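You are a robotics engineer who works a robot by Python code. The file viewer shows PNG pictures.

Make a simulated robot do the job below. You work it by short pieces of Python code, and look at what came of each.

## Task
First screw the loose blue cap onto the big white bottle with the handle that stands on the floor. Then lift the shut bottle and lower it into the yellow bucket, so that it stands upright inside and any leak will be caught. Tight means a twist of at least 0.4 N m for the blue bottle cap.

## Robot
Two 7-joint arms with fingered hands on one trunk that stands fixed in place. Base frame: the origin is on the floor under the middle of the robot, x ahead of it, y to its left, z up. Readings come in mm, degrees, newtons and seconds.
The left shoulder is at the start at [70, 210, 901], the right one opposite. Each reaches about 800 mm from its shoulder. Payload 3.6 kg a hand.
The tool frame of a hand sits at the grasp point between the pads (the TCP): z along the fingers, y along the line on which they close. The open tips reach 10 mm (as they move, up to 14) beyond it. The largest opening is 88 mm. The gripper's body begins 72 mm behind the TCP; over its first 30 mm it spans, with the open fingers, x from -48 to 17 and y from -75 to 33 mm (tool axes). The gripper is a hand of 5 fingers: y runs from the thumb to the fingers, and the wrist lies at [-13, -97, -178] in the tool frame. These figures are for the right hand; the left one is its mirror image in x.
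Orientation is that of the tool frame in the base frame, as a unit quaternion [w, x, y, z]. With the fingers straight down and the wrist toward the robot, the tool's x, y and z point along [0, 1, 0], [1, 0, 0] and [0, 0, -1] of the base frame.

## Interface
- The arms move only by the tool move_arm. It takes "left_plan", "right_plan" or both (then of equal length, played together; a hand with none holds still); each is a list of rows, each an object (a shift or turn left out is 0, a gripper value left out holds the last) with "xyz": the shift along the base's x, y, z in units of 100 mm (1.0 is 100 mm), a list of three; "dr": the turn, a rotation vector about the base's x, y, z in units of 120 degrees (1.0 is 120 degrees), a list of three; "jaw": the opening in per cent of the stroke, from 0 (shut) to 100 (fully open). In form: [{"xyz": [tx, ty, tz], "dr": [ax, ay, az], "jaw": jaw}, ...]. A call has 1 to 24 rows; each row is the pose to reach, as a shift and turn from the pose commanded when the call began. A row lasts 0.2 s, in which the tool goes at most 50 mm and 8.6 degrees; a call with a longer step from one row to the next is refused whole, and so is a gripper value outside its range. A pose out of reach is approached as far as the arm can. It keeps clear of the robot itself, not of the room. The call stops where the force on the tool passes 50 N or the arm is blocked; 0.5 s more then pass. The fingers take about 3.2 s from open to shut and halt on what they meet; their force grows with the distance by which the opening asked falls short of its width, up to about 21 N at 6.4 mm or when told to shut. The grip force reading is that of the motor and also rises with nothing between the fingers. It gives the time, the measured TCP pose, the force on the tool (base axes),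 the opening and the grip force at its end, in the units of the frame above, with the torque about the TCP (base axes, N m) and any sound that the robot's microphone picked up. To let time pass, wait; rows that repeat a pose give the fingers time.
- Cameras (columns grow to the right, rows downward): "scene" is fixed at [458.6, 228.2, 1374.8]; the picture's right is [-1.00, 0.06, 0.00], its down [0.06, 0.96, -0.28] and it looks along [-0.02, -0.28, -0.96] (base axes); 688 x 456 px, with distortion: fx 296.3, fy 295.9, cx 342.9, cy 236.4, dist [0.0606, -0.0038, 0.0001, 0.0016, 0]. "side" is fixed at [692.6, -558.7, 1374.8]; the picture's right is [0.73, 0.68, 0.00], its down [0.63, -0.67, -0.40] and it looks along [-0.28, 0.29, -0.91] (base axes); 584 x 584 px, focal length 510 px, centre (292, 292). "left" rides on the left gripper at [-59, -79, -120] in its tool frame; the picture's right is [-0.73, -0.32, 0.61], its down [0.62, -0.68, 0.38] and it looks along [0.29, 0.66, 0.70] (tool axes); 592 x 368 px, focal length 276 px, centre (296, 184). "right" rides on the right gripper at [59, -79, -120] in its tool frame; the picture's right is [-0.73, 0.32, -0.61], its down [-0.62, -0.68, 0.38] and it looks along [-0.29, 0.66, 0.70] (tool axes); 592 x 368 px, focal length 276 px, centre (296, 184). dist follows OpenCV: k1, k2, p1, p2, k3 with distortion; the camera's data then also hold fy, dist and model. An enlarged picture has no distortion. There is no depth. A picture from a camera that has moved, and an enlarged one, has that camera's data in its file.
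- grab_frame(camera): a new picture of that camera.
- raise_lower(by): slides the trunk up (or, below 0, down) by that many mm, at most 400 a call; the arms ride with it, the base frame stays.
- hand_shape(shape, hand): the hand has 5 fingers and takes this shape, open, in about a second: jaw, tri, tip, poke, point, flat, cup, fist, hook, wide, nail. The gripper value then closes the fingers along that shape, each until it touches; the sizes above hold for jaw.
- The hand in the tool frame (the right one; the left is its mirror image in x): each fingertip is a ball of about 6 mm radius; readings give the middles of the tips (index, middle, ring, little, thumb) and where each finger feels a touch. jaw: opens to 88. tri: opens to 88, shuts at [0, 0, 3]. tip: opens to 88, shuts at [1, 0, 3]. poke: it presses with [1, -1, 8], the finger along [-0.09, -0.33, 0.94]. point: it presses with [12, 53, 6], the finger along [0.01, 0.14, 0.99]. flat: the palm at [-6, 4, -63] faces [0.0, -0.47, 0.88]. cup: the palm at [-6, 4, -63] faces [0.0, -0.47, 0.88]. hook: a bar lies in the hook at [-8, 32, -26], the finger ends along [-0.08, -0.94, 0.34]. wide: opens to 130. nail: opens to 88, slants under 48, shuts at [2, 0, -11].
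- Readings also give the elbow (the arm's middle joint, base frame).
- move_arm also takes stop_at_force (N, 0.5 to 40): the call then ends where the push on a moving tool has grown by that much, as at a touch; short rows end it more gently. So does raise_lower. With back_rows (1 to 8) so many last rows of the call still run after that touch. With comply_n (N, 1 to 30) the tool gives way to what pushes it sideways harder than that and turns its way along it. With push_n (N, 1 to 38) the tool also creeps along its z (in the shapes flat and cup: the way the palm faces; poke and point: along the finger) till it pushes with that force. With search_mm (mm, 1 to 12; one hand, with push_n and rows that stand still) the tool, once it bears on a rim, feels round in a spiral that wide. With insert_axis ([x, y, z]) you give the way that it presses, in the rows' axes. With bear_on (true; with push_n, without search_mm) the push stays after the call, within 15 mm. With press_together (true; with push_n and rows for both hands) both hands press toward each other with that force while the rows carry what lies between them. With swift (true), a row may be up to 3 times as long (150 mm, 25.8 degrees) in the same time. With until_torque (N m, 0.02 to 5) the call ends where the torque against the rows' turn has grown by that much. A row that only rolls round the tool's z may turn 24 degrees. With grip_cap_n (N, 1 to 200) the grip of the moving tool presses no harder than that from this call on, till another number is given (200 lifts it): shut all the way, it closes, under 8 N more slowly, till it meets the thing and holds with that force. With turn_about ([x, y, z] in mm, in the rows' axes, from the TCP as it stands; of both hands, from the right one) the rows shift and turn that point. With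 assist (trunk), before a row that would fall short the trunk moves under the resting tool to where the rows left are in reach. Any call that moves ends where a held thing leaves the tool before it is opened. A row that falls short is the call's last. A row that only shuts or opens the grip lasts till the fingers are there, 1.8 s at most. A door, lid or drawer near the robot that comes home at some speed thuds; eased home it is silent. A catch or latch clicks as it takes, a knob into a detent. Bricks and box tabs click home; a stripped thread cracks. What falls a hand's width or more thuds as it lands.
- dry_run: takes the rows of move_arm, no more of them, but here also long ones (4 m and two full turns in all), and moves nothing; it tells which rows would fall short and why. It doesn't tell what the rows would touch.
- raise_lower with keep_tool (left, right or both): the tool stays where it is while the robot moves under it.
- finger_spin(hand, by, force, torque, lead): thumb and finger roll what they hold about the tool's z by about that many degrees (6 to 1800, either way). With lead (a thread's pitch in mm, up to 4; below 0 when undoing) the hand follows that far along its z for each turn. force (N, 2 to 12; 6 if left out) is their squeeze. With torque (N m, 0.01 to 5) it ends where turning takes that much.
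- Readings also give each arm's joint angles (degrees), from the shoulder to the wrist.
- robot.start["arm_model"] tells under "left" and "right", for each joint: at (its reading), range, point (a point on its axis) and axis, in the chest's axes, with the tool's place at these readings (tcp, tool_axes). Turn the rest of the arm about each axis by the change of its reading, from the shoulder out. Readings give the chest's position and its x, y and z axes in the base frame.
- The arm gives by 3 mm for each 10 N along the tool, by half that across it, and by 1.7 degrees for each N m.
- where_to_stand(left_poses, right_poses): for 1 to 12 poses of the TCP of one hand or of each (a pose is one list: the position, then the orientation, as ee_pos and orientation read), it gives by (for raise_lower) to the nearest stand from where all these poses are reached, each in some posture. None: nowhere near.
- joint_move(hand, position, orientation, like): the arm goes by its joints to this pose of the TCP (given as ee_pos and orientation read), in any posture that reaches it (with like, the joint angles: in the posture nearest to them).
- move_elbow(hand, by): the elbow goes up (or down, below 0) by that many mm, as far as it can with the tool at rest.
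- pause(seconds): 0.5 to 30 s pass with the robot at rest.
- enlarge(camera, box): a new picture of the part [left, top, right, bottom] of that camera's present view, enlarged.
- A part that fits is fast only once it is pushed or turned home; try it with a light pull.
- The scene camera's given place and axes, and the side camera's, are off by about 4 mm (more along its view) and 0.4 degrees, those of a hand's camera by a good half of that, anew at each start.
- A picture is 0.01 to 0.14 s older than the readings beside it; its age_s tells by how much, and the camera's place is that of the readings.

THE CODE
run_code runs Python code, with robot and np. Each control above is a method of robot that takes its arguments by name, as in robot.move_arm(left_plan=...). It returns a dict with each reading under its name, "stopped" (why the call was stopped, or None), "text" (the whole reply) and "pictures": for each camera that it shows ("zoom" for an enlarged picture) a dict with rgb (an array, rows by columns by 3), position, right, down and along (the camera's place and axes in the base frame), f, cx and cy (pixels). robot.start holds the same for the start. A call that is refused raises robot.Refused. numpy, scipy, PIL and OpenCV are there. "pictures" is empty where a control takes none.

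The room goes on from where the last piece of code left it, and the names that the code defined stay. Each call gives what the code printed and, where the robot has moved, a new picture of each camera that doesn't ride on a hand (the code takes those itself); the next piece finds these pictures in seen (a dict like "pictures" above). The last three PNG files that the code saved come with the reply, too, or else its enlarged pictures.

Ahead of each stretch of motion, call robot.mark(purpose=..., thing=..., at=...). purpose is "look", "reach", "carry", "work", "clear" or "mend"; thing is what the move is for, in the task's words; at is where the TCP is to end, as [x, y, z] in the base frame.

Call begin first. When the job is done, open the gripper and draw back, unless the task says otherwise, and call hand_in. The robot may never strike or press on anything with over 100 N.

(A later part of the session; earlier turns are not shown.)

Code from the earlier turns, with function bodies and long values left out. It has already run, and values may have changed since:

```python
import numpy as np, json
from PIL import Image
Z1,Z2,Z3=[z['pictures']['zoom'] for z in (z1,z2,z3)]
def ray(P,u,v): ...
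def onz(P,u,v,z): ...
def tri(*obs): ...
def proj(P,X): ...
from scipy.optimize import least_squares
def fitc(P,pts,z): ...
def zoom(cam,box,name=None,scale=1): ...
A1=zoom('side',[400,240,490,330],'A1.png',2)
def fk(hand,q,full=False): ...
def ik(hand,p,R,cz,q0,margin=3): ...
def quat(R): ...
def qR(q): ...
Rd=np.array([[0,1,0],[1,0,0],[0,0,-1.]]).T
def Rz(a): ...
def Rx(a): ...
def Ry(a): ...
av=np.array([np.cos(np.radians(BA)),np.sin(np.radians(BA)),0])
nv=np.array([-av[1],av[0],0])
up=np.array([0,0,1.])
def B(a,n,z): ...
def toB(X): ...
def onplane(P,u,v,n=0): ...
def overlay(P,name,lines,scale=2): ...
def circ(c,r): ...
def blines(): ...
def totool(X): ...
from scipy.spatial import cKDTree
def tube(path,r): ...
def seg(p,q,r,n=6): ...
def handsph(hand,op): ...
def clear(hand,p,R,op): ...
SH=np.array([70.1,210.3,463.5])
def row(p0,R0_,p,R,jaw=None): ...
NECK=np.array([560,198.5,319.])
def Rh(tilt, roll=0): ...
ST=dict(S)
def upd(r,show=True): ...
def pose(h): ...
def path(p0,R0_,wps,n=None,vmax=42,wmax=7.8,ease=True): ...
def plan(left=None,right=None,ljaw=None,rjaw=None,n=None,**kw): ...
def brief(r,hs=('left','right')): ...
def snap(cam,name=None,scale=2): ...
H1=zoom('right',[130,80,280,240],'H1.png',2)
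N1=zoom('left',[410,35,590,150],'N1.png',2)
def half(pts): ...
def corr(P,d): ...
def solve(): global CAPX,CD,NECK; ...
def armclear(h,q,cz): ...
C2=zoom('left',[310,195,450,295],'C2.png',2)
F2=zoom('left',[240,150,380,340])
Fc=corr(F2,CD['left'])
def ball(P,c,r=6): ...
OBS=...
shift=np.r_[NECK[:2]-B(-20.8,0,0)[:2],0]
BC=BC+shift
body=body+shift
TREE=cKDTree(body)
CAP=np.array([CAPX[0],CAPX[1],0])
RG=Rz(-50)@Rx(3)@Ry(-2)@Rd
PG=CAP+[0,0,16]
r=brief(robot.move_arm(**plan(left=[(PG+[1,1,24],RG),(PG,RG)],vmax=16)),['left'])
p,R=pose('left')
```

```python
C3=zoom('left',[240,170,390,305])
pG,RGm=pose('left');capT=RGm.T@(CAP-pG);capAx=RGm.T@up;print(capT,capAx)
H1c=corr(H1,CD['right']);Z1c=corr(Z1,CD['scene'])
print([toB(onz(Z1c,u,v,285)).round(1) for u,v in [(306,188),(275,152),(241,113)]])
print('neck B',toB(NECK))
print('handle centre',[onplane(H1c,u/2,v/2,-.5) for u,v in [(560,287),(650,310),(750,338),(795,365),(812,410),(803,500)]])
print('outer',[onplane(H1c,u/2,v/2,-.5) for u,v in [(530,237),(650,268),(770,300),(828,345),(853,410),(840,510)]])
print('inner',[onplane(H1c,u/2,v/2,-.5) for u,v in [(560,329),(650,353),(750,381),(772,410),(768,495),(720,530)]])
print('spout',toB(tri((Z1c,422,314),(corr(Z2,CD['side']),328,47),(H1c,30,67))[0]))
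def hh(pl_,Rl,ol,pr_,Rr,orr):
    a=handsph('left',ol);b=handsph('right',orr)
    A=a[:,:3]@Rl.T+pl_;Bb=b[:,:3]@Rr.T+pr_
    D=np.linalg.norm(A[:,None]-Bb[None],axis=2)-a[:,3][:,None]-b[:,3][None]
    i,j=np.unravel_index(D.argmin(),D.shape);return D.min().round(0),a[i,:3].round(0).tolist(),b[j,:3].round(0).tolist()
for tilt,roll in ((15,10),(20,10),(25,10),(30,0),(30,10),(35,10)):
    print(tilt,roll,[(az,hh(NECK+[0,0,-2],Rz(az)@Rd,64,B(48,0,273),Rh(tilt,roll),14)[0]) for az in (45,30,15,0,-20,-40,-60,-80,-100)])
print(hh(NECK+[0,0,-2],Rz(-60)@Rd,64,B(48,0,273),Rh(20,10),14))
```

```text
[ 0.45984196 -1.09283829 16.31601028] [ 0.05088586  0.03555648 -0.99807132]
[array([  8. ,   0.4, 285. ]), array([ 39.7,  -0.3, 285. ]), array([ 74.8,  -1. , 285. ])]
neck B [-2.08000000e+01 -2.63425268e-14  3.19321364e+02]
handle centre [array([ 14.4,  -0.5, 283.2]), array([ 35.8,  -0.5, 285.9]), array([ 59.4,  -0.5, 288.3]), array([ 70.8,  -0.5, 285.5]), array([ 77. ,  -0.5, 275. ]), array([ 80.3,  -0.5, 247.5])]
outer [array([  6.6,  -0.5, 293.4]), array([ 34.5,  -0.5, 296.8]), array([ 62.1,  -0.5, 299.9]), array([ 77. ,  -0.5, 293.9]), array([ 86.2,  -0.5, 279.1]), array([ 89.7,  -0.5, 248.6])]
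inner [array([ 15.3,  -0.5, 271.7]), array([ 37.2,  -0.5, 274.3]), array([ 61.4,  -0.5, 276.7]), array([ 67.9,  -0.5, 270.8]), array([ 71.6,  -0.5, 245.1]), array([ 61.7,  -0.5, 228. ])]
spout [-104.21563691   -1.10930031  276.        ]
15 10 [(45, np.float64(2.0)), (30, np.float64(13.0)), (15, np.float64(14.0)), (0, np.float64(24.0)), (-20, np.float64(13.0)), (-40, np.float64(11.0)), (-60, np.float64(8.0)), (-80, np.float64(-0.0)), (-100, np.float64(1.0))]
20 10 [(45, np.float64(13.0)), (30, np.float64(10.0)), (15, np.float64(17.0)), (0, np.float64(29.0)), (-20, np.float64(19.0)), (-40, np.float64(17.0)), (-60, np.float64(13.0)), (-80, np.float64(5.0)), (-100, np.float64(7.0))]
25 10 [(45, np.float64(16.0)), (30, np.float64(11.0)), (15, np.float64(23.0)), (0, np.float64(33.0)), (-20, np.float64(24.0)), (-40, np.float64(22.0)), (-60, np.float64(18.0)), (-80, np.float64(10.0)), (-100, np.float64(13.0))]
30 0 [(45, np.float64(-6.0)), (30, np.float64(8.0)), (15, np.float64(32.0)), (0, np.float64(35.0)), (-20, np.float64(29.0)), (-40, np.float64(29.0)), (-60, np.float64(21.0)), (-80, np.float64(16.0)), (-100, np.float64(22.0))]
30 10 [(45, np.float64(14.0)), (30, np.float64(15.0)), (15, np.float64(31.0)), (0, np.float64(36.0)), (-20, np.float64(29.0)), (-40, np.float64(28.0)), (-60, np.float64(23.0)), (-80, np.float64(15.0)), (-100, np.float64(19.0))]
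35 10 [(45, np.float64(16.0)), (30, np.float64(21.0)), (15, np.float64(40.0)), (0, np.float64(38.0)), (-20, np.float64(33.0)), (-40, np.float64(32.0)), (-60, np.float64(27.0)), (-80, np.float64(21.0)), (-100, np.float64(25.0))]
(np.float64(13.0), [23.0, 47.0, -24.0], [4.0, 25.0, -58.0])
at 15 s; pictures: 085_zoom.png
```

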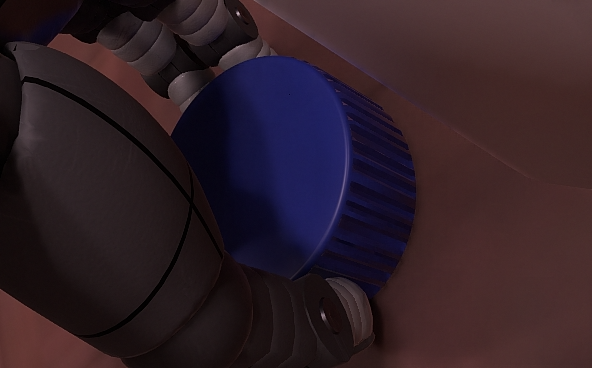

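```python
def handsph(hand,op):
    h=op/2+6
    s=[(-61,-89,-130,19)]+seg((-60,-86,-130),(-15,-65,-120),6)
    ax=np.array([0,.603,.798]);e1=np.array([1,0,0.]);e2=np.cross(ax,e1)
    for t in np.linspace(0,2*np.pi,12,endpoint=False): s.append((*(np.array([13,-52,-118])+27*(np.cos(t)*e1+np.sin(t)*e2)),11))
    s+=[(13,-97,-178,52),(13,-72,-145,40)]
    for x in (-4,12,32): s+=seg((x,-30,-98),(x,16,-70),16)
    F=((-7,-7,3),(8,8,3)) if hand=='left' else ((-7,-5,3),(8,9,3),(23,23,0),(38,36,-10))
    for x0,x1,z1 in F:
        s+=seg((x0,22,-65),((x0+x1)/2,h*0.6+16,-26),8,4)+seg(((x0+x1)/2,h*0.6+16,-26),(x1,h,z1),6.5,4)
    if hand=='left': s+=[(22,20,-42,10),(35,15,-46,10)]
    s+=seg((-4,-22,-75),(0,-h*0.6-10,-32),13,4)+seg((0,-h*0.6-10,-32),(0,-h,2),6.5,4)
    s=np.array(s,float)
    if hand=='right': s[:,0]*=-1
    return s
for a,z,tilt,roll in ((38,281,25,8),(38,281,30,8),(38,281,35,8),(40,279,28,8)):
    Rr=Rh(tilt,roll);pr=B(a,0,z)
    q,e=ik('right',pr,Rr,530,ST['right_joint angles'])
    print(a,tilt,roll,q.round(0),round(e,1),clear('right',pr,Rr,18),clear('right',pr,Rr,50),[(az,int(hh(NECK+[0,0,-2],Rz(az)@Rd,64,pr,Rr,18)[0])) for az in (45,30,15,0,-20,-40,-60,-80,-100)])
for az in (30,-60,-100): print(hh(NECK+[0,0,-2],Rz(az)@Rd,64,B(38,0,281),Rh(30,8),18))
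for cz in (500,530,560):
    q=np.array(ST['left_joint angles'])
    for az in (-50,0,30,45,0,-50,-80,-95):
        q,e=ik('left',NECK+[0,0,3],Rz(az)@Rd,cz,q);print(cz,az,q.round(0),round(e,1),(fk('left',q,True)[2][3]+[0,0,cz]).round(0))
```

```text
38 25 8 [ 57.  -2. -49.  61.  57. -56.  11.] 0.0 (np.float64(13.0), array([ -0., -15.,   2.])) (np.float64(15.1), array([ -0., -31.,   2.])) [(45, 6), (30, -1), (15, 12), (0, 22), (-20, 16), (-40, 16), (-60, 17), (-80, 17), (-100, 22)]
38 30 8 [ 56.  -3. -47.  59.  62. -56.   8.] 0.0 (np.float64(12.8), array([ -0., -15.,   2.])) (np.float64(14.9), array([ -0., -31.,   2.])) [(45, 4), (30, 3), (15, 21), (0, 24), (-20, 18), (-40, 18), (-60, 20), (-80, 19), (-100, 24)]
38 35 8 [ 55.  -3. -44.  56.  66. -56.   6.] 0.0 (np.float64(12.7), array([ -0., -15.,   2.])) (np.float64(14.9), array([ -0., -31.,   2.])) [(45, 5), (30, 11), (15, 31), (0, 25), (-20, 20), (-40, 20), (-60, 22), (-80, 22), (-100, 27)]
40 28 8 [ 56.  -2. -48.  59.  60. -55.   9.] 0.0 (np.float64(12.8), array([ -0., -15.,   2.])) (np.float64(14.6), array([ -0., -31.,   2.])) [(45, 6), (30, 4), (15, 20), (0, 25), (-20, 20), (-40, 20), (-60, 21), (-80, 21), (-100, 26)]
(np.float64(3.0), [-61.0, -89.0, -130.0], [61.0, -89.0, -130.0])
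(np.float64(20.0), [-7.0, 38.0, 3.0], [-0.0, -19.0, -32.0])
(np.float64(24.0), [8.0, 38.0, 3.0], [-0.0, -19.0, -32.0])
500 -50 [ 56.  46. -41.  97.  76. -78. -13.] 0.0 [269. 417. 391.]
500 0 [ 77.  52. -73. 110.  53. -78.  58.] 0.0 [276. 434. 460.]
500 30 [ 111.   41. -116.  108.   63.  -78.  101.] 0.0 [306. 392. 576.]
500 45 [ 118.   32. -128.  103.   74.  -78.  116.] 0.0 [317. 352. 615.]
500 0 [ 121.   45. -131.  110.   67.  -51.   75.] 0.0 [276. 413. 605.]
500 -50 [ 104.   55. -110.   97.  105.  -45.  -13.] 0.0 [265. 444. 540.]
500 -80 [ 95.  49. -98.  82. 124. -63. -56.] 0.0 [290. 424. 517.]
500 -95 [ 93.  45. -96.  73. 128. -74. -72.] 0.0 [307. 405. 511.]
530 -50 [ 49.  43. -36.  97.  72. -78. -15.] 0.0 [263. 408. 395.]
530 0 [ 68.  51. -68. 110.  48. -78.  56.] 0.0 [272. 431. 459.]
530 30 [ 105.   41. -115.  107.   59.  -78.  102.] 0.0 [311. 394. 582.]
530 45 [ 113.   32. -127.  103.   69.  -78.  118.] 0.0 [325. 354. 623.]
530 0 [ 117.   45. -131.  110.   61.  -49.   78.] 0.0 [284. 411. 620.]
530 -50 [  99.   55. -108.   97.  102.  -43.  -13.] 0.0 [268. 444. 554.]
530 -80 [ 91.  49. -97.  82. 122. -61. -57.] 0.0 [291. 424. 529.]
530 -95 [ 89.  45. -94.  73. 126. -72. -74.] 0.0 [308. 405. 524.]
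560 -50 [ 44.  40. -32.  96.  68. -78. -18.] 0.0 [255. 397. 401.]
560 0 [ 58.  49. -61. 109.  42. -78.  54.] 0.0 [265. 424. 456.]
560 30 [  99.   42. -112.  107.   54.  -78.  103.] 0.0 [315. 394. 587.]
560 45 [ 108.   32. -125.  102.   65.  -78.  120.] 0.0 [332. 355. 629.]
560 0 [ 113.   44. -131.  109.   56.  -48.   82.] 0.0 [292. 409. 633.]
560 -50 [  97.   54. -110.   96.  101.  -39.  -14.] 0.0 [272. 442. 574.]
560 -80 [ 88.  49. -97.  81. 122. -58. -59.] 0.0 [292. 422. 547.]
560 -95 [ 86.  44. -95.  72. 126. -70. -76.] 0.0 [309. 402. 541.]
at 15 s; pictures: none, as the robot has not moved
```

```python
def Rcap(az): return Rz(az+50)@RGm      # tool orientation that keeps the cap level
def Pcap(c,R): return np.array(c)-R@capT # TCP for a cap bottom centre c
HOV=Pcap(NECK+[0,0,12],Rcap(15))
robot.mark(purpose='carry',thing='blue cap',at=Pcap(NECK+[0,0,-8],Rcap(15)).tolist())
brief(robot.raise_lower(by=95,keep_tool='right'))
RH=Rh(35,8);PH=B(39,0,279)
lw=[(PG+8*nv+[0,0,225],Rcap(-48)),(np.r_[PG[:2]*.6+HOV[:2]*.4,335],Rcap(-18)),(np.r_[PG[:2]*.15+HOV[:2]*.85,360],Rcap(6)),(HOV,Rcap(15))]
rw=[(PH-75*RH[:,2]-5*nv,RH),(PH-35*RH[:,2],RH),(PH,RH)]
pl=plan(left=lw,right=rw,rjaw=55);N=len(pl['left_plan']);print(N)
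HT=cKDTree(np.array(tube([B(10,0,283),B(60,0,288),B(75,0,280),B(80,0,250),B(80,0,200)],11.5)))
for (a,Ra),(b,Rb) in zip(path(*pose('left'),lw,n=N),path(*pose('right'),rw,n=N)):
    capc=np.array(circ(a+Ra@capT,26));s=handsph('right',52)
    print(a.round(0),clear('left',a,Ra,46)[0],TREE.query(capc)[0].min().round(0),b.round(0),clear('right',b,Rb,55)[0],(HT.query(s[:,:3]@Rb.T+b)[0]-s[:,3]).min().round(0),hh(a,Ra,46,b,Rb,55)[0])
print(robot.dry_run(**pl)['text'])
```

```text
t 16.8 stopped None chest [2.1, -0.4, 559.8]
left {'ee_pos': [634.1, 284.3, 111.1], 'orientation': [0.008, 0.939, 0.342, 0.03], 'contact_force': [0.7, 0.2, -0.4], 'ft_torque': [0.0, -0.02, -0.01], 'opening': 43.2, 'grasp_force': 12.1, 'fingertips': [[-7.1, 26.5, 2.5], [7.4, 26.6, 3.2], [20.8, -4.0, -55.2], [31.0, -5.3, -58.9], [-0.4, -29.8, 1.6]], 'joint angles': [45.1, 20.0, -14.3, 33.3, 62.3, -59.2, -74.8], 'elbow': [296.8, 306.1, 372.9]}
right {'ee_pos': [556.6, -2.6, 340.8], 'orientation': [-0.153, 0.428, 0.872, 0.184], 'contact_force': [0.0, -0.3, -0.6], 'ft_torque': [-0.01, -0.01, 0.05], 'opening': 57.7, 'grasp_force': 0.0, 'fingertips': [[5.2, 34.7, 4.1], [-8.8, 33.7, 2.9], [-22.9, 35.4, 0.3], [-36.2, 36.4, -9.9], [-0.5, -34.6, 3.4]], 'joint angles': [45.4, 23.9, -40.1, 95.4, 63.5, -63.1, 14.3], 'elbow': [290.4, -315.6, 372.5]}
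{'left_touch': [[-7.3, 23.1, 3.3], [5.5, 23.5, 2.7], None, None, [-1.5, -25.2, 1.4]]}
12
[636. 287. 139.] 29.8 23.0 [565.   9. 341.] 137.8 100.0 258.0
[639. 290. 186.] 37.6 26.0 [579.  28. 341.] 126.1 81.0 221.0
[639. 290. 226.] 51.9 36.0 [591.  46. 341.] 116.2 67.0 190.0
[638. 289. 259.] 67.0 49.0 [600.  63. 341.] 105.6 57.0 166.0
[629. 279. 289.] 69.8 51.0 [606.  79. 340.] 96.5 49.0 140.0
[617. 265. 315.] 61.1 46.0 [610.  94. 340.] 88.3 44.0 111.0
[604. 251. 333.] 43.5 28.0 [612. 107. 340.] 80.4 41.0 88.0
[593. 238. 346.] 32.0 16.0 [610. 119. 331.] 69.9 33.0 71.0
[582. 223. 355.] 30.4 22.0 [606. 129. 313.] 54.3 17.0 61.0
[570. 210. 360.] 33.4 27.0 [602. 139. 297.] 35.8 12.0 58.0
[562. 200. 354.] 27.8 21.0 [598. 147. 285.] 21.8 12.0 53.0
[558. 195. 348.] 22.7 16.0 [596. 151. 279.] 14.8 12.0 45.0
every row is in reach
left fingertips at the last pose, as now bent (base frame): [[585.0, 196.0, 345.0], [582.0, 210.0, 346.0], [547.0, 211.0, 403.0], [543.0, 221.0, 408.0], [529.0, 188.0, 344.0]]
right fingertips at the last pose, as now bent (base frame): [[618.0, 178.0, 285.0], [626.0, 168.0, 277.0], [635.0, 159.0, 272.0], [647.0, 146.0, 274.0], [566.0, 134.0, 275.0]]
at 17 s; pictures: scene, side
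```

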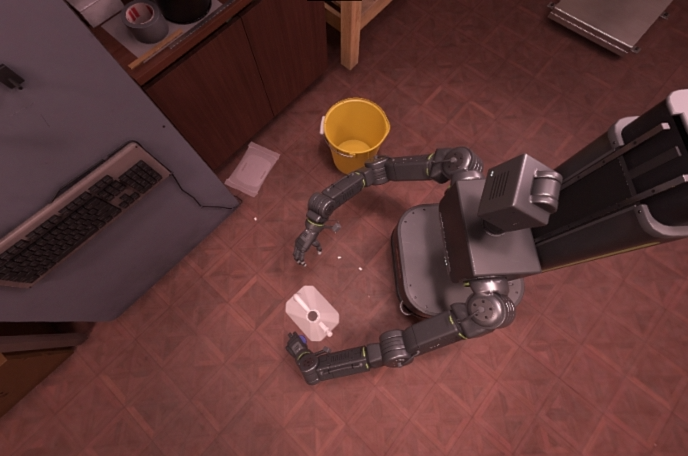

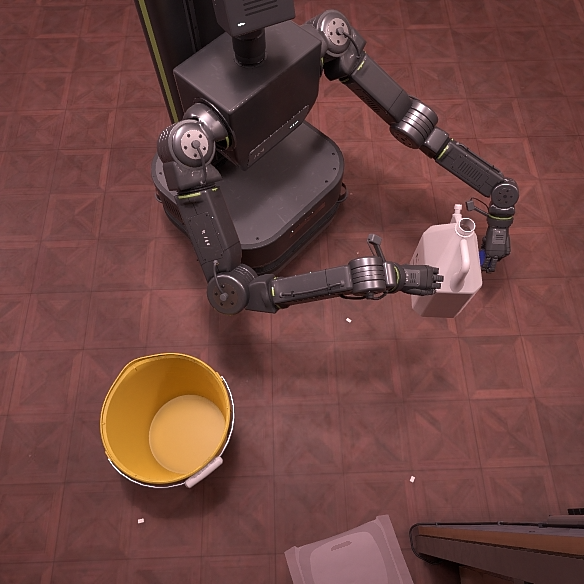

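```python
lw=[(PG+8*nv+[0,0,235],Rcap(-48)),(np.r_[PG[:2]*.62+HOV[:2]*.38,342],Rcap(-18)),(np.r_[PG[:2]*.15+HOV[:2]*.85,361],Rcap(6)),(HOV,Rcap(15))]
pl=plan(left=lw,right=rw,rjaw=55,n=16)
brief(robot.move_arm(**pl))
L4=snap('left','L4.png');R4=snap('right','R4.png')
S4=zoom('side',[400,160,530,290],'S4.png',2)
```

```text
t 20.7 stopped None chest [1.0, 1.6, 560.6]
left {'ee_pos': [556.9, 195.9, 347.7], 'orientation': [-0.01, 0.608, 0.794, 0.028], 'contact_force': [-0.5, 0.1, -0.3], 'ft_torque': [0.0, 0.01, -0.01], 'opening': 42.8, 'grasp_force': 11.9, 'fingertips': [[-7.1, 26.5, 2.5], [7.4, 26.6, 3.2], [20.8, -4.0, -55.2], [31.0, -5.3, -58.9], [-1.4, -29.7, 1.9]], 'joint angles': [87.8, 47.7, -93.9, 110.4, 47.6, -81.0, 81.8], 'elbow': [300.3, 419.2, 551.9]}
right {'ee_pos': [594.9, 152.2, 281.4], 'orientation': [-0.243, 0.418, 0.856, 0.184], 'contact_force': [0.3, -0.5, 0.5], 'ft_torque': [-0.03, 0.0, -0.02], 'opening': 48.2, 'grasp_force': 0.1, 'fingertips': [[5.1, 30.5, 3.6], [-9.2, 30.2, 3.1], [-22.6, 31.1, 0.6], [-36.1, 33.4, -10.1], [-0.1, -30.8, 3.3]], 'joint angles': [56.1, -1.3, -51.7, 53.6, 72.5, -49.4, 3.5], 'elbow': [332.4, -179.6, 402.9]}
{'left_touch': [[-7.2, 24.0, 2.9], [6.0, 24.2, 2.6], None, None, [-0.7, -26.4, 1.7]], "left joints allow a turn about the tool's z of": [130.0, -70.0], "right joints allow a turn about the tool's z of": [80.0, -30.0]}
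at 21 s; pictures: scene, side, L4.png, R4.png, S4.png
```

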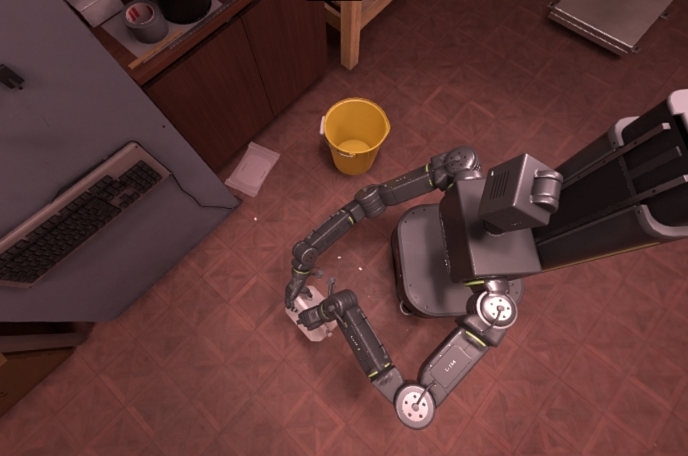

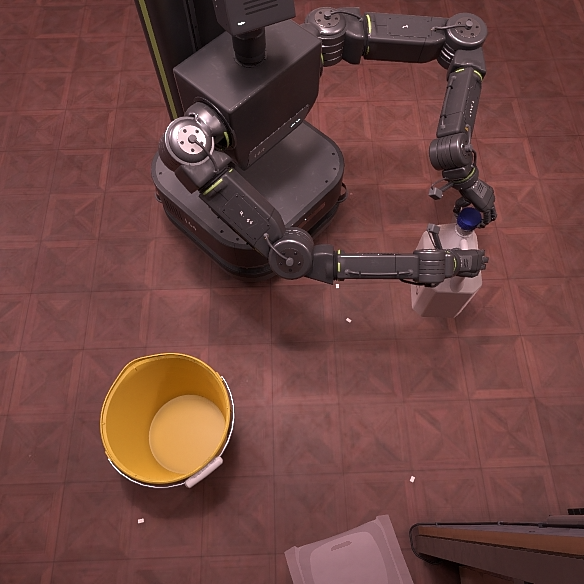

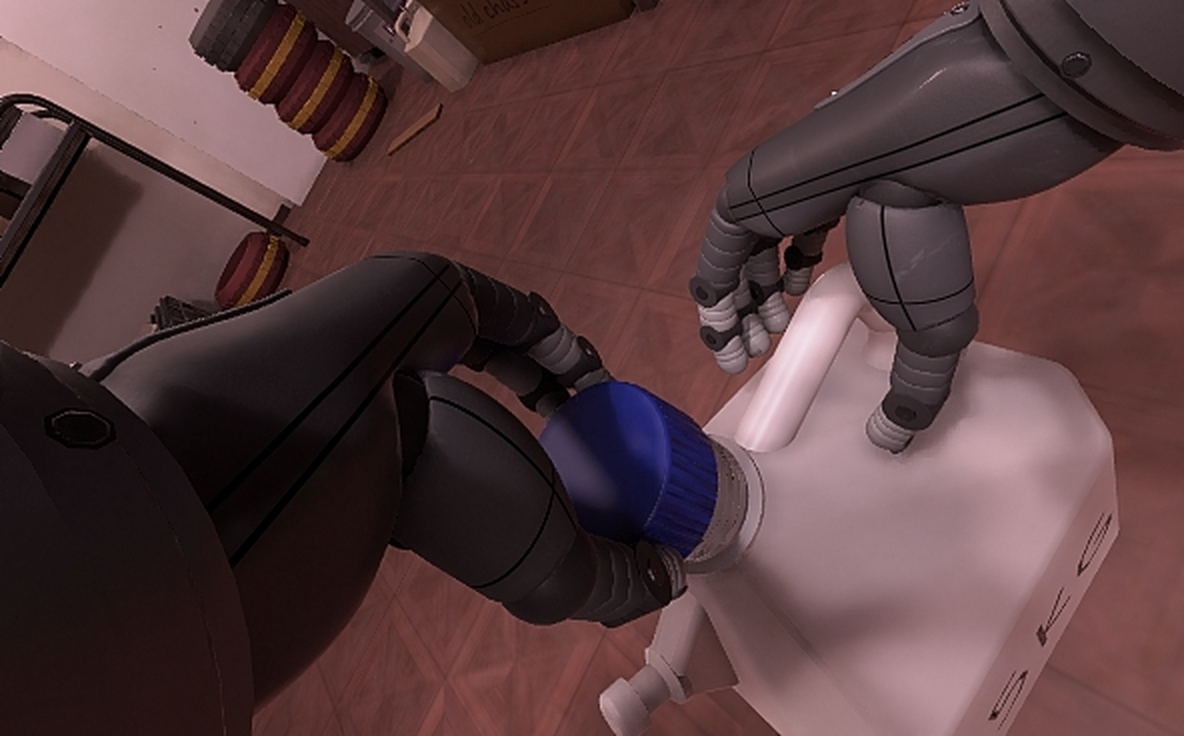

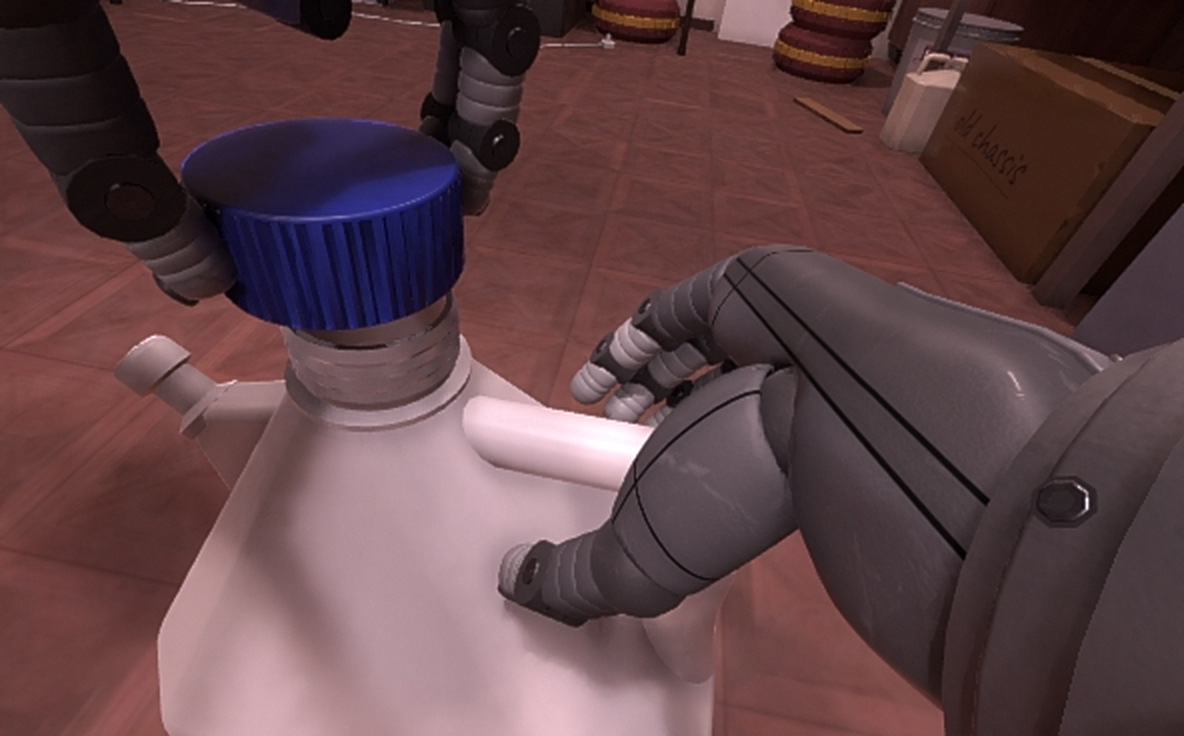

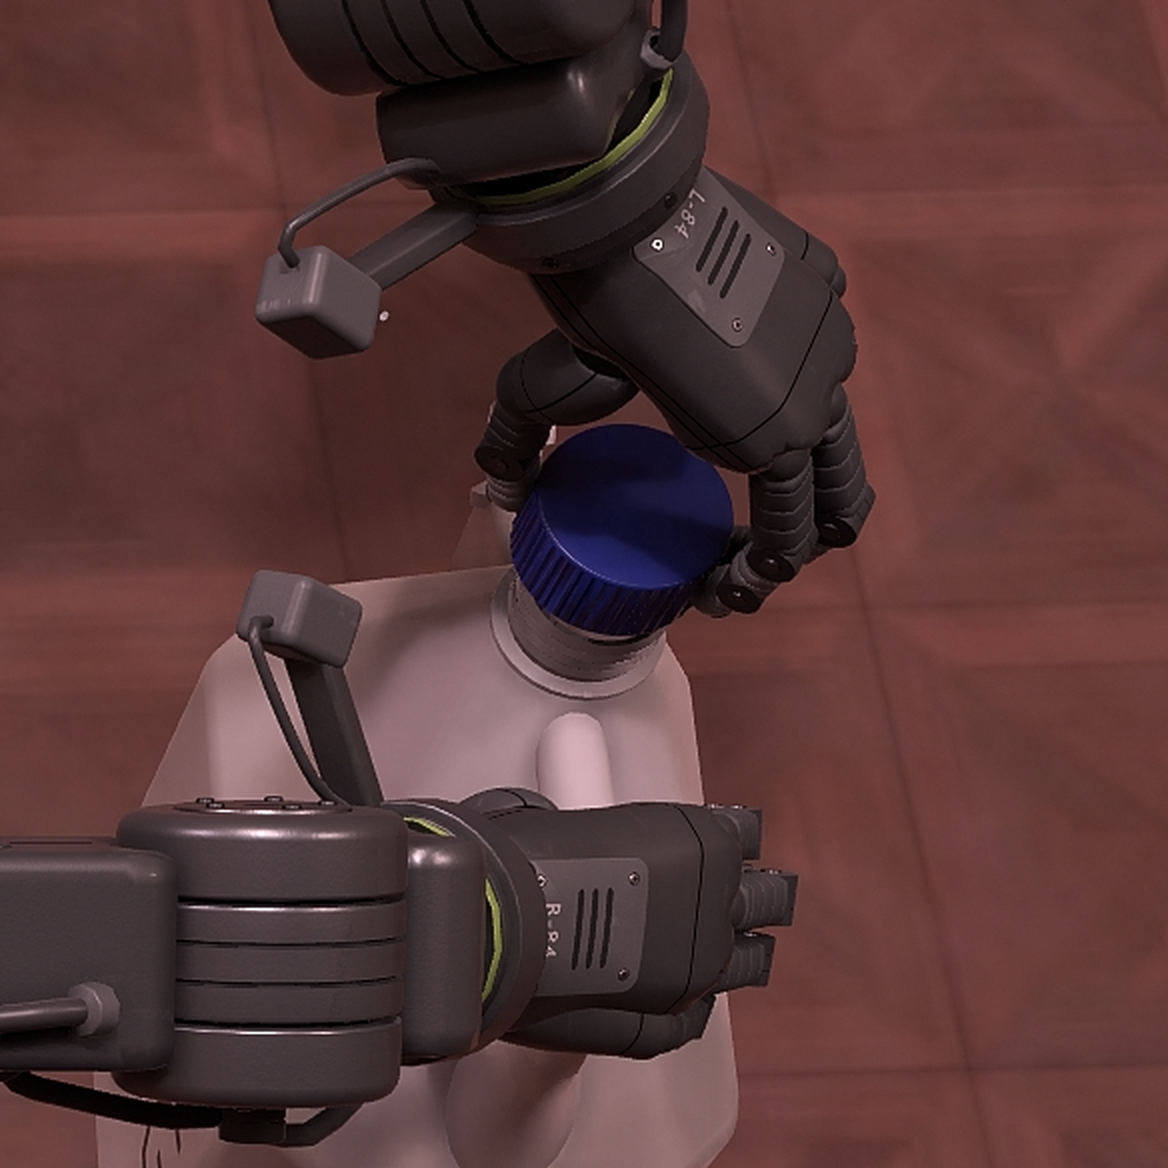

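```python
L4c=corr(L4,CD['left']);R4c=corr(R4,CD['right']);S4c=corr(S4,CD['side'])
print('bar from right',[onplane(R4c,u/2,v/2,0) for u,v in [(520,403),(520,437),(520,471),(610,418),(610,453),(610,489)]])
print('bar from left',[toB(onz(L4c,u/2,v/2,z)).round(1) for u,v,z in [(772,425,283),(805,352,285.5),(830,298,288)]])
print('bar from side',toB(onz(S4c,576/2,785/2,283)).round(1))
p,R=pose('right');print([toB(p+R@np.array(t)).round(1) for t in ST['right_fingertips']])
for t in ([5,12,3],[-9,9,3],[-23,8,0],[-36,14,-10],[0,-12,3]): print(toB(p+R@np.array(t)).round(1))
print('right thumb tip seen from left cam',2*proj(L4c,p+R@np.array(ST['right_fingertips'][4])),2*proj(L4c,p+R@np.array(ST['right_fingertips'][0])))
```

```text
bar from right [array([ 19. ,   0. , 299.4]), array([ 19.5,   0. , 286.1]), array([ 20. ,  -0. , 271.1]), array([ 43. ,   0. , 302.5]), array([ 44.9,  -0. , 289.5]), array([ 47. ,  -0. , 274.3])]
bar from left [array([ 16.8,  -1.4, 283. ]), array([4.520e+01, 1.000e-01, 2.855e+02]), array([ 65.9,   0.6, 288. ])]
bar from side [ 20.3   0.8 283. ]
[array([ 33.5,  30.9, 284.8]), array([ 45.5,  30.5, 277. ]), array([ 58. ,  31. , 271.5]), array([ 75.3,  31.8, 272.8]), array([ 33.1, -29.9, 275.2])]
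[ 32.5  12.5 283.1]
[ 43.7   9.5 274.8]
[ 56.9   8.1 269.2]
[ 73.7  12.6 270.6]
[ 34.7 -11.3 277.6]
right thumb tip seen from left cam [878.39376609 424.2942573 ] [724.3525484  354.49292843]
at 21 s; pictures: none, as the robot has not moved
```

```python
d=1.0*av-5*up
robot.mark(purpose='reach',thing='handle of the big white bottle',at=(pose('right')[0]+d).tolist())
brief(robot.move_arm(right_plan=[{'xyz':(d/100).tolist(),'jaw':40},{'xyz':(d/100).tolist(),'jaw':0}],grip_cap_n=200),['right'])
L5=zoom('left',[250,110,500,300],'L5.png',2);R5=zoom('right',[70,45,340,235],'R5.png',2)
S5=zoom('side',[425,185,505,265],'S5.png',2)
```

```text
t 23.7 stopped None chest [1.5, 1.6, 560.5]
right {'ee_pos': [595.7, 151.0, 273.2], 'orientation': [-0.244, 0.416, 0.857, 0.184], 'contact_force': [-0.1, -2.3, -0.9], 'ft_torque': [0.09, -0.04, 0.09], 'opening': 1.6, 'grasp_force': 21.1, 'fingertips': [[5.6, 8.5, 3.0], [-6.4, -0.6, 1.1], [-21.8, -0.2, -1.5], [-34.9, 13.6, -11.6], [1.3, -3.9, 1.1]], 'joint angles': [55.8, -1.7, -51.4, 52.2, 73.1, -49.1, 1.8], 'elbow': [334.7, -179.5, 404.8]}
{'left_touch': [[-6.2, 24.5, 3.7], [6.6, 24.0, 2.6], None, None, [-0.1, -26.8, 1.7]], 'right_touch': [[7.0, 10.4, -4.0], [-2.4, 12.1, -12.1], [-25.4, 13.5, -20.6], [-35.8, 11.9, -11.8], [2.5, -4.4, -5.7]], "right joints allow a turn about the tool's z of": [80.0, -20.0]}
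at 24 s; pictures: scene, side, L5.png, R5.png, S5.png
```

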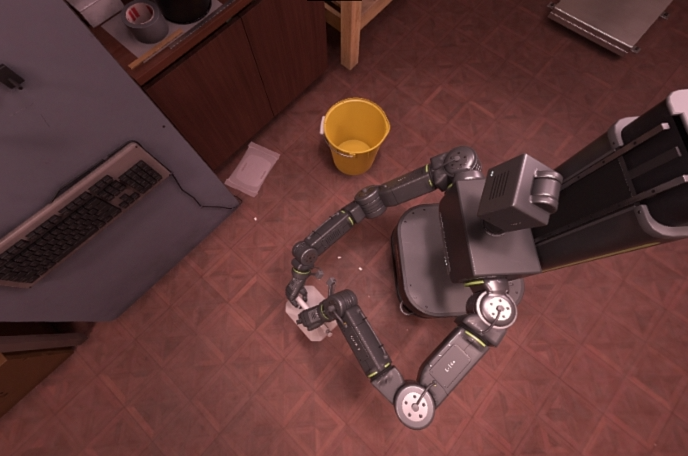

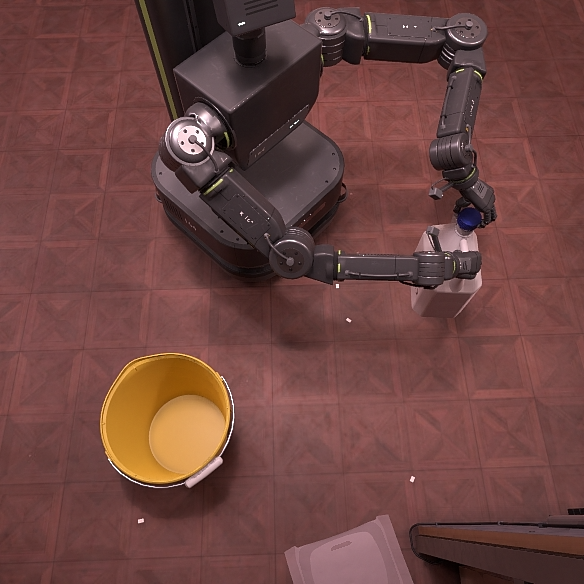

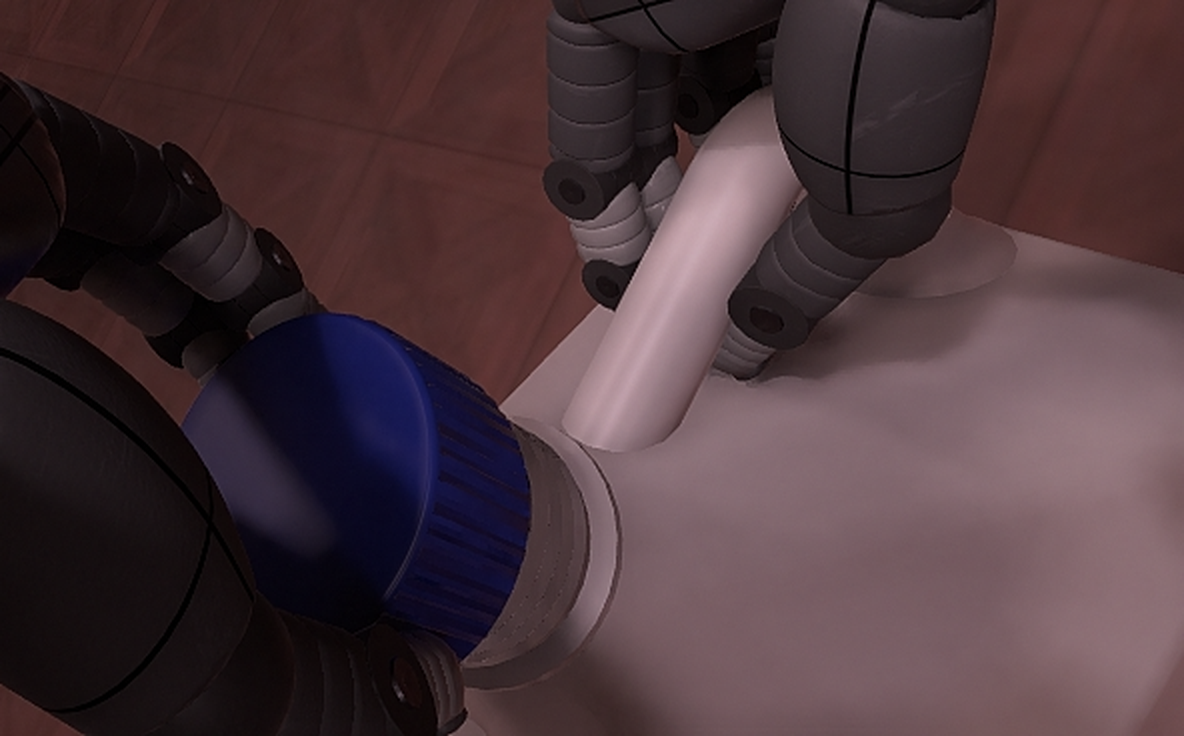

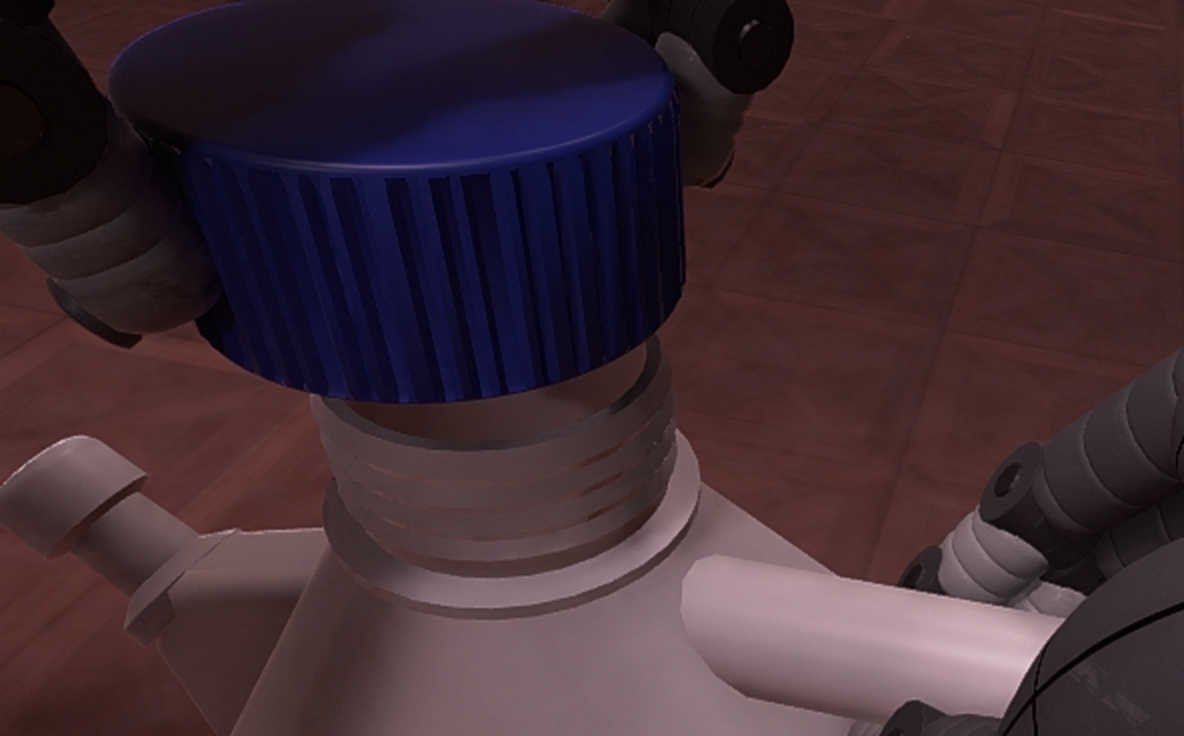

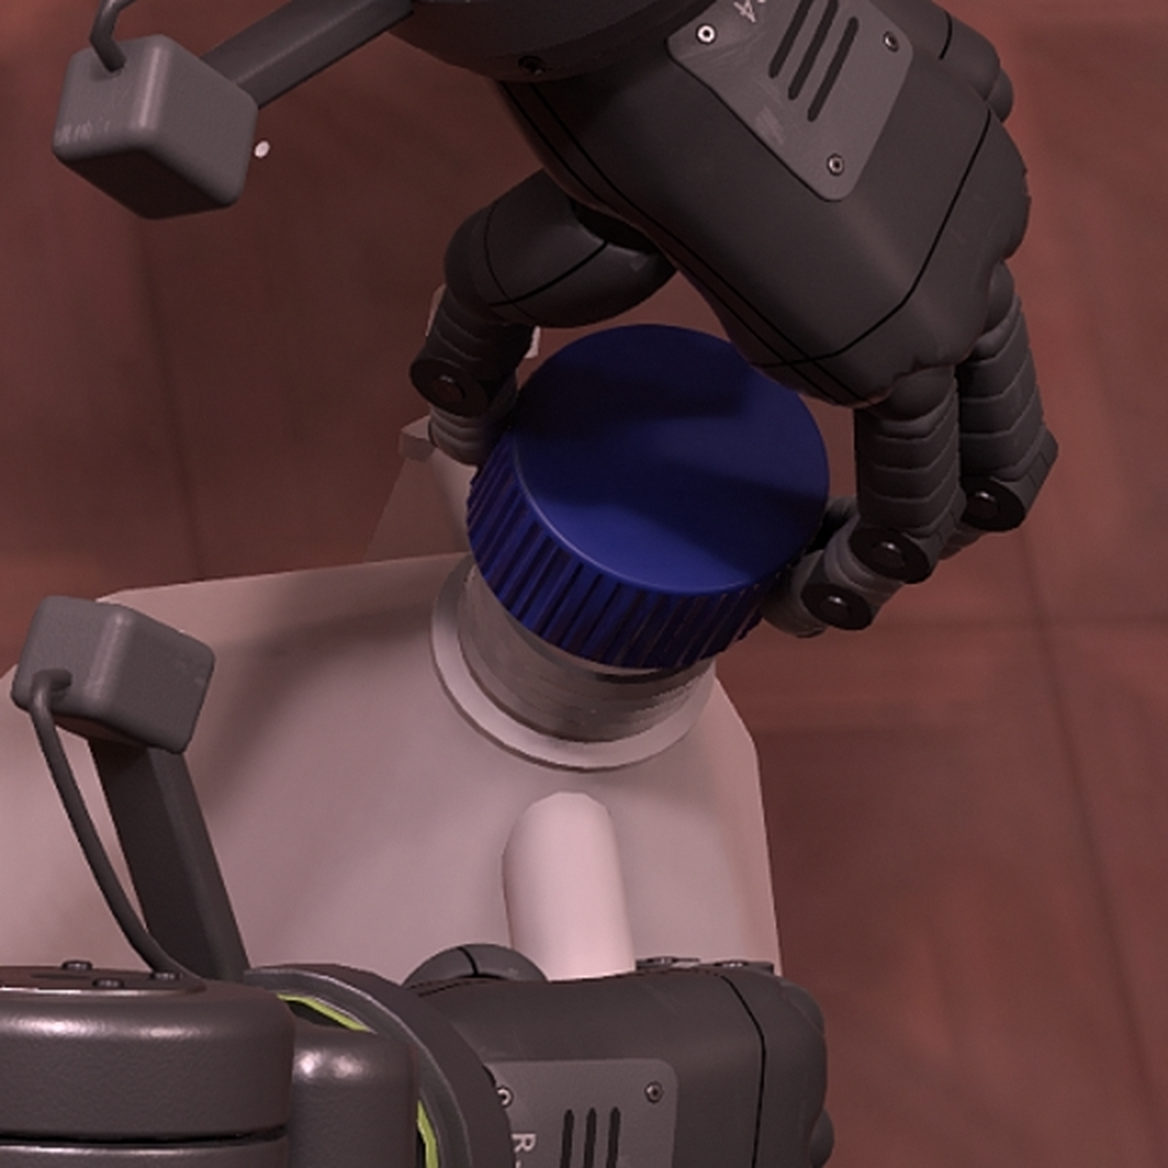

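```python
L5c=corr(L5,CD['left']);R5c=corr(R5,CD['right']);S5c=corr(S5,CD['side']);N1c=corr(N1,CD['left'])
flN=half([(410,510),(435,590),(520,650),(650,675),(820,650),(970,575),(1060,480),(1095,380),(1070,295)])
for z in (299,301,303): print(z,'before',fitc(N1c,flN,z),fitc(S4c,half([(491,615),(510,662),(550,688),(590,695),(630,684),(655,662)]),z),
   'now',fitc(L5c,half([(560,428),(600,470),(621,545),(605,615),(560,668),(500,689)]),z),fitc(R5c,half([(323,515),(345,562),(410,598),(490,608),(590,590),(665,548),(699,485),(690,445)]),z),fitc(S5c,half([(431,635),(455,705),(520,755),(585,767),(650,750),(700,705)]),z))
print('neck top',fitc(R5c,half([(322,405),(380,437),(470,450),(560,439),(635,403),(661,362)]),319.8))
def circ3(obs,r,x0):
    def f(x):
        ax=np.array([x[3],x[4],1.]);ax/=np.linalg.norm(ax);out=[]
        for P,pts,h,rr in obs:
            c=x[:3]+h*ax
            for u,v in pts:
                o,d=ray(P,u,v);X=o+d*((c-o)@ax)/(d@ax);out.append(np.linalg.norm(X-c)-rr)
        return out
    s=least_squares(f,np.r_[x0,0,0]);return s.x[:3].round(1),np.degrees(s.x[3:]).round(1),np.abs(s.fun).max().round(2)
p,R=pose('left');print('cap by kinematics',p+R@capT,np.degrees(R@capAx)[:2])
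oR=[(R5c,half([(110,82),(150,135),(250,165),(380,174),(520,163),(630,130),(675,80),(640,35),(150,28),(215,3)]),21.6,25.2),(R5c,half([(198,335),(245,370),(330,396),(430,404),(530,392),(620,355),(683,295)]),0,25.8)]
oL=[(L5c,half([(330,313),(390,338),(428,400),(437,480),(420,560),(385,607),(250,340),(195,400)]),21.6,25.2),(L5c,half([(500,402),(522,450),(529,520),(515,585),(480,642)]),0,25.8)]
oS=[(S5c,half([(512,445),(545,365),(650,324),(760,365),(829,475),(800,555),(690,597),(570,550)]),21.6,25.2),(S5c,half([(467,520),(490,590),(550,648),(640,669),(720,652)]),0,25.8)]
for o in (oR,oL,oS,oR+oL+oS): print(circ3(o,25,p+R@capT))
A5=zoom('side',[400,240,490,330])
Image.fromarray(np.dstack([A1['rgb'][...,1],A5['rgb'][...,1],A5['rgb'][...,1]])).resize((1168,1168)).save('diff.png')
```

```text
299 before (array([556.9, 196.5,  23.4]), np.float64(0.2)) (array([556.3, 196.6,  23.2]), np.float64(0.31)) now (array([557.5, 193.9,  23.5]), np.float64(0.22)) (array([557.1, 196.6,  23.8]), np.float64(0.09)) (array([556.3, 195.6,  22.9]), np.float64(0.47))
301 before (array([556.6, 198. ,  23.1]), np.float64(0.19)) (array([556.6, 195.2,  23.1]), np.float64(0.31)) now (array([556.7, 192.9,  23.2]), np.float64(0.22)) (array([556.6, 194.1,  23.3]), np.float64(0.09)) (array([556.6, 194.2,  22.8]), np.float64(0.47))
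303 before (array([556.3, 199.4,  22.8]), np.float64(0.19)) (array([556.8, 193.8,  23.1]), np.float64(0.31)) now (array([555.9, 191.8,  22.9]), np.float64(0.22)) (array([556. , 191.6,  22.8]), np.float64(0.09)) (array([556.8, 192.8,  22.8]), np.float64(0.47))
neck top (array([557.1, 196.5,  20.1]), np.float64(0.19))
cap by kinematics [556.25060586 197.09795568 331.00548909] [0.41953227 0.05316244]
(array([553.5, 193.2, 333.6]), array([ 0. , -0.2]), np.float64(0.83))
(array([555.1, 194.6, 332.4]), array([-1.4,  0.8]), np.float64(0.51))
(array([555.1, 191.7, 338.8]), array([1.7, 1. ]), np.float64(0.76))
(array([554.3, 195.6, 332.8]), array([-0.1, -0.9]), np.float64(1.99))
at 24 s; pictures: diff.png
```

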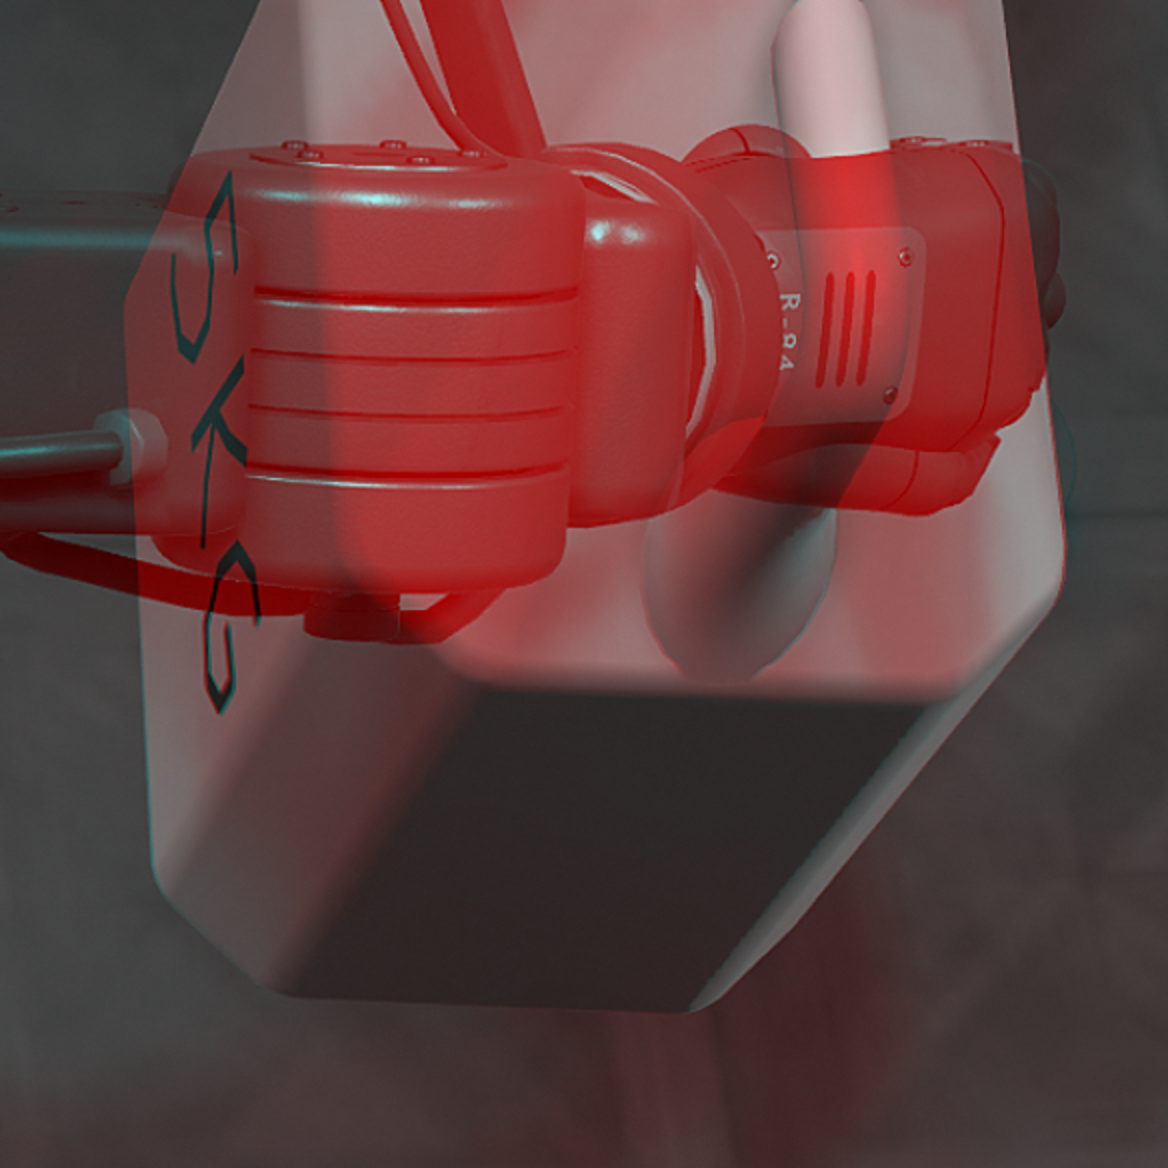

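```python
p,R=pose('left')
robot.mark(purpose='carry',thing='blue cap',at=(p+[2.2,-1.6,-26]).tolist())
rows=[{'xyz':[.022,-.016,-z/100]} for z in (4,8,11,14,17,20,22,24,26,28,30)]
brief(robot.move_arm(left_plan=rows,stop_at_force=3))
L6=zoom('left',[250,110,500,300],'L6.png',2);R6=zoom('right',[70,45,340,235],'R6.png',2)
```

```text
t 25.3 stopped stopped in row 6 (left hand): the force on the tool changed by as much as was asked; the commanded pose now lies on the row's line, as far along as the tool got chest [2.5, -0.7, 556.7]
left {'ee_pos': [559.1, 194.1, 337.0], 'orientation': [-0.011, 0.608, 0.793, 0.029], 'contact_force': [-0.3, 0.0, 1.0], 'ft_torque': [-0.03, -0.01, 0.02], 'opening': 42.9, 'grasp_force': 11.6, 'fingertips': [[-7.5, 27.2, 4.4], [6.0, 27.6, 3.3], [20.8, -4.0, -55.2], [31.0, -5.3, -58.9], [0.2, -29.2, 1.9]], 'joint angles': [93.2, 46.6, -101.9, 109.8, 49.0, -77.2, 85.2], 'elbow': [301.8, 416.1, 564.3]}
right {'ee_pos': [593.3, 150.9, 273.5], 'orientation': [-0.245, 0.413, 0.858, 0.185], 'contact_force': [0.8, -3.1, -0.1], 'ft_torque': [0.05, 0.01, 0.07], 'opening': 1.4, 'grasp_force': 21.7, 'fingertips': [[4.4, 8.0, 2.9], [-6.4, -0.6, 1.1], [-21.8, -0.2, -1.5], [-36.6, 13.4, -10.9], [0.8, -3.0, 0.6]], 'joint angles': [55.9, -1.6, -51.3, 52.5, 73.3, -49.3, 1.8], 'elbow': [337.7, -177.6, 400.7]}
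{'left_touch': [[-6.2, 22.6, 2.2], [4.6, 24.4, 3.0], None, None, [-0.7, -25.9, 1.4]], 'right_touch': [[5.6, 10.7, -4.6], [-3.3, 12.0, -11.9], [-25.9, 13.1, -21.6], [-37.1, 11.1, -13.2], [1.6, -4.3, -6.3]], "left joints allow a turn about the tool's z of": [130.0, -70.0], 'stopped in row 6 (left hand)': "the force on the tool changed by as much as was asked; the commanded pose now lies on the row's line, as far along as the tool got"}
at 25 s; pictures: scene, side, L6.png, R6.png
```

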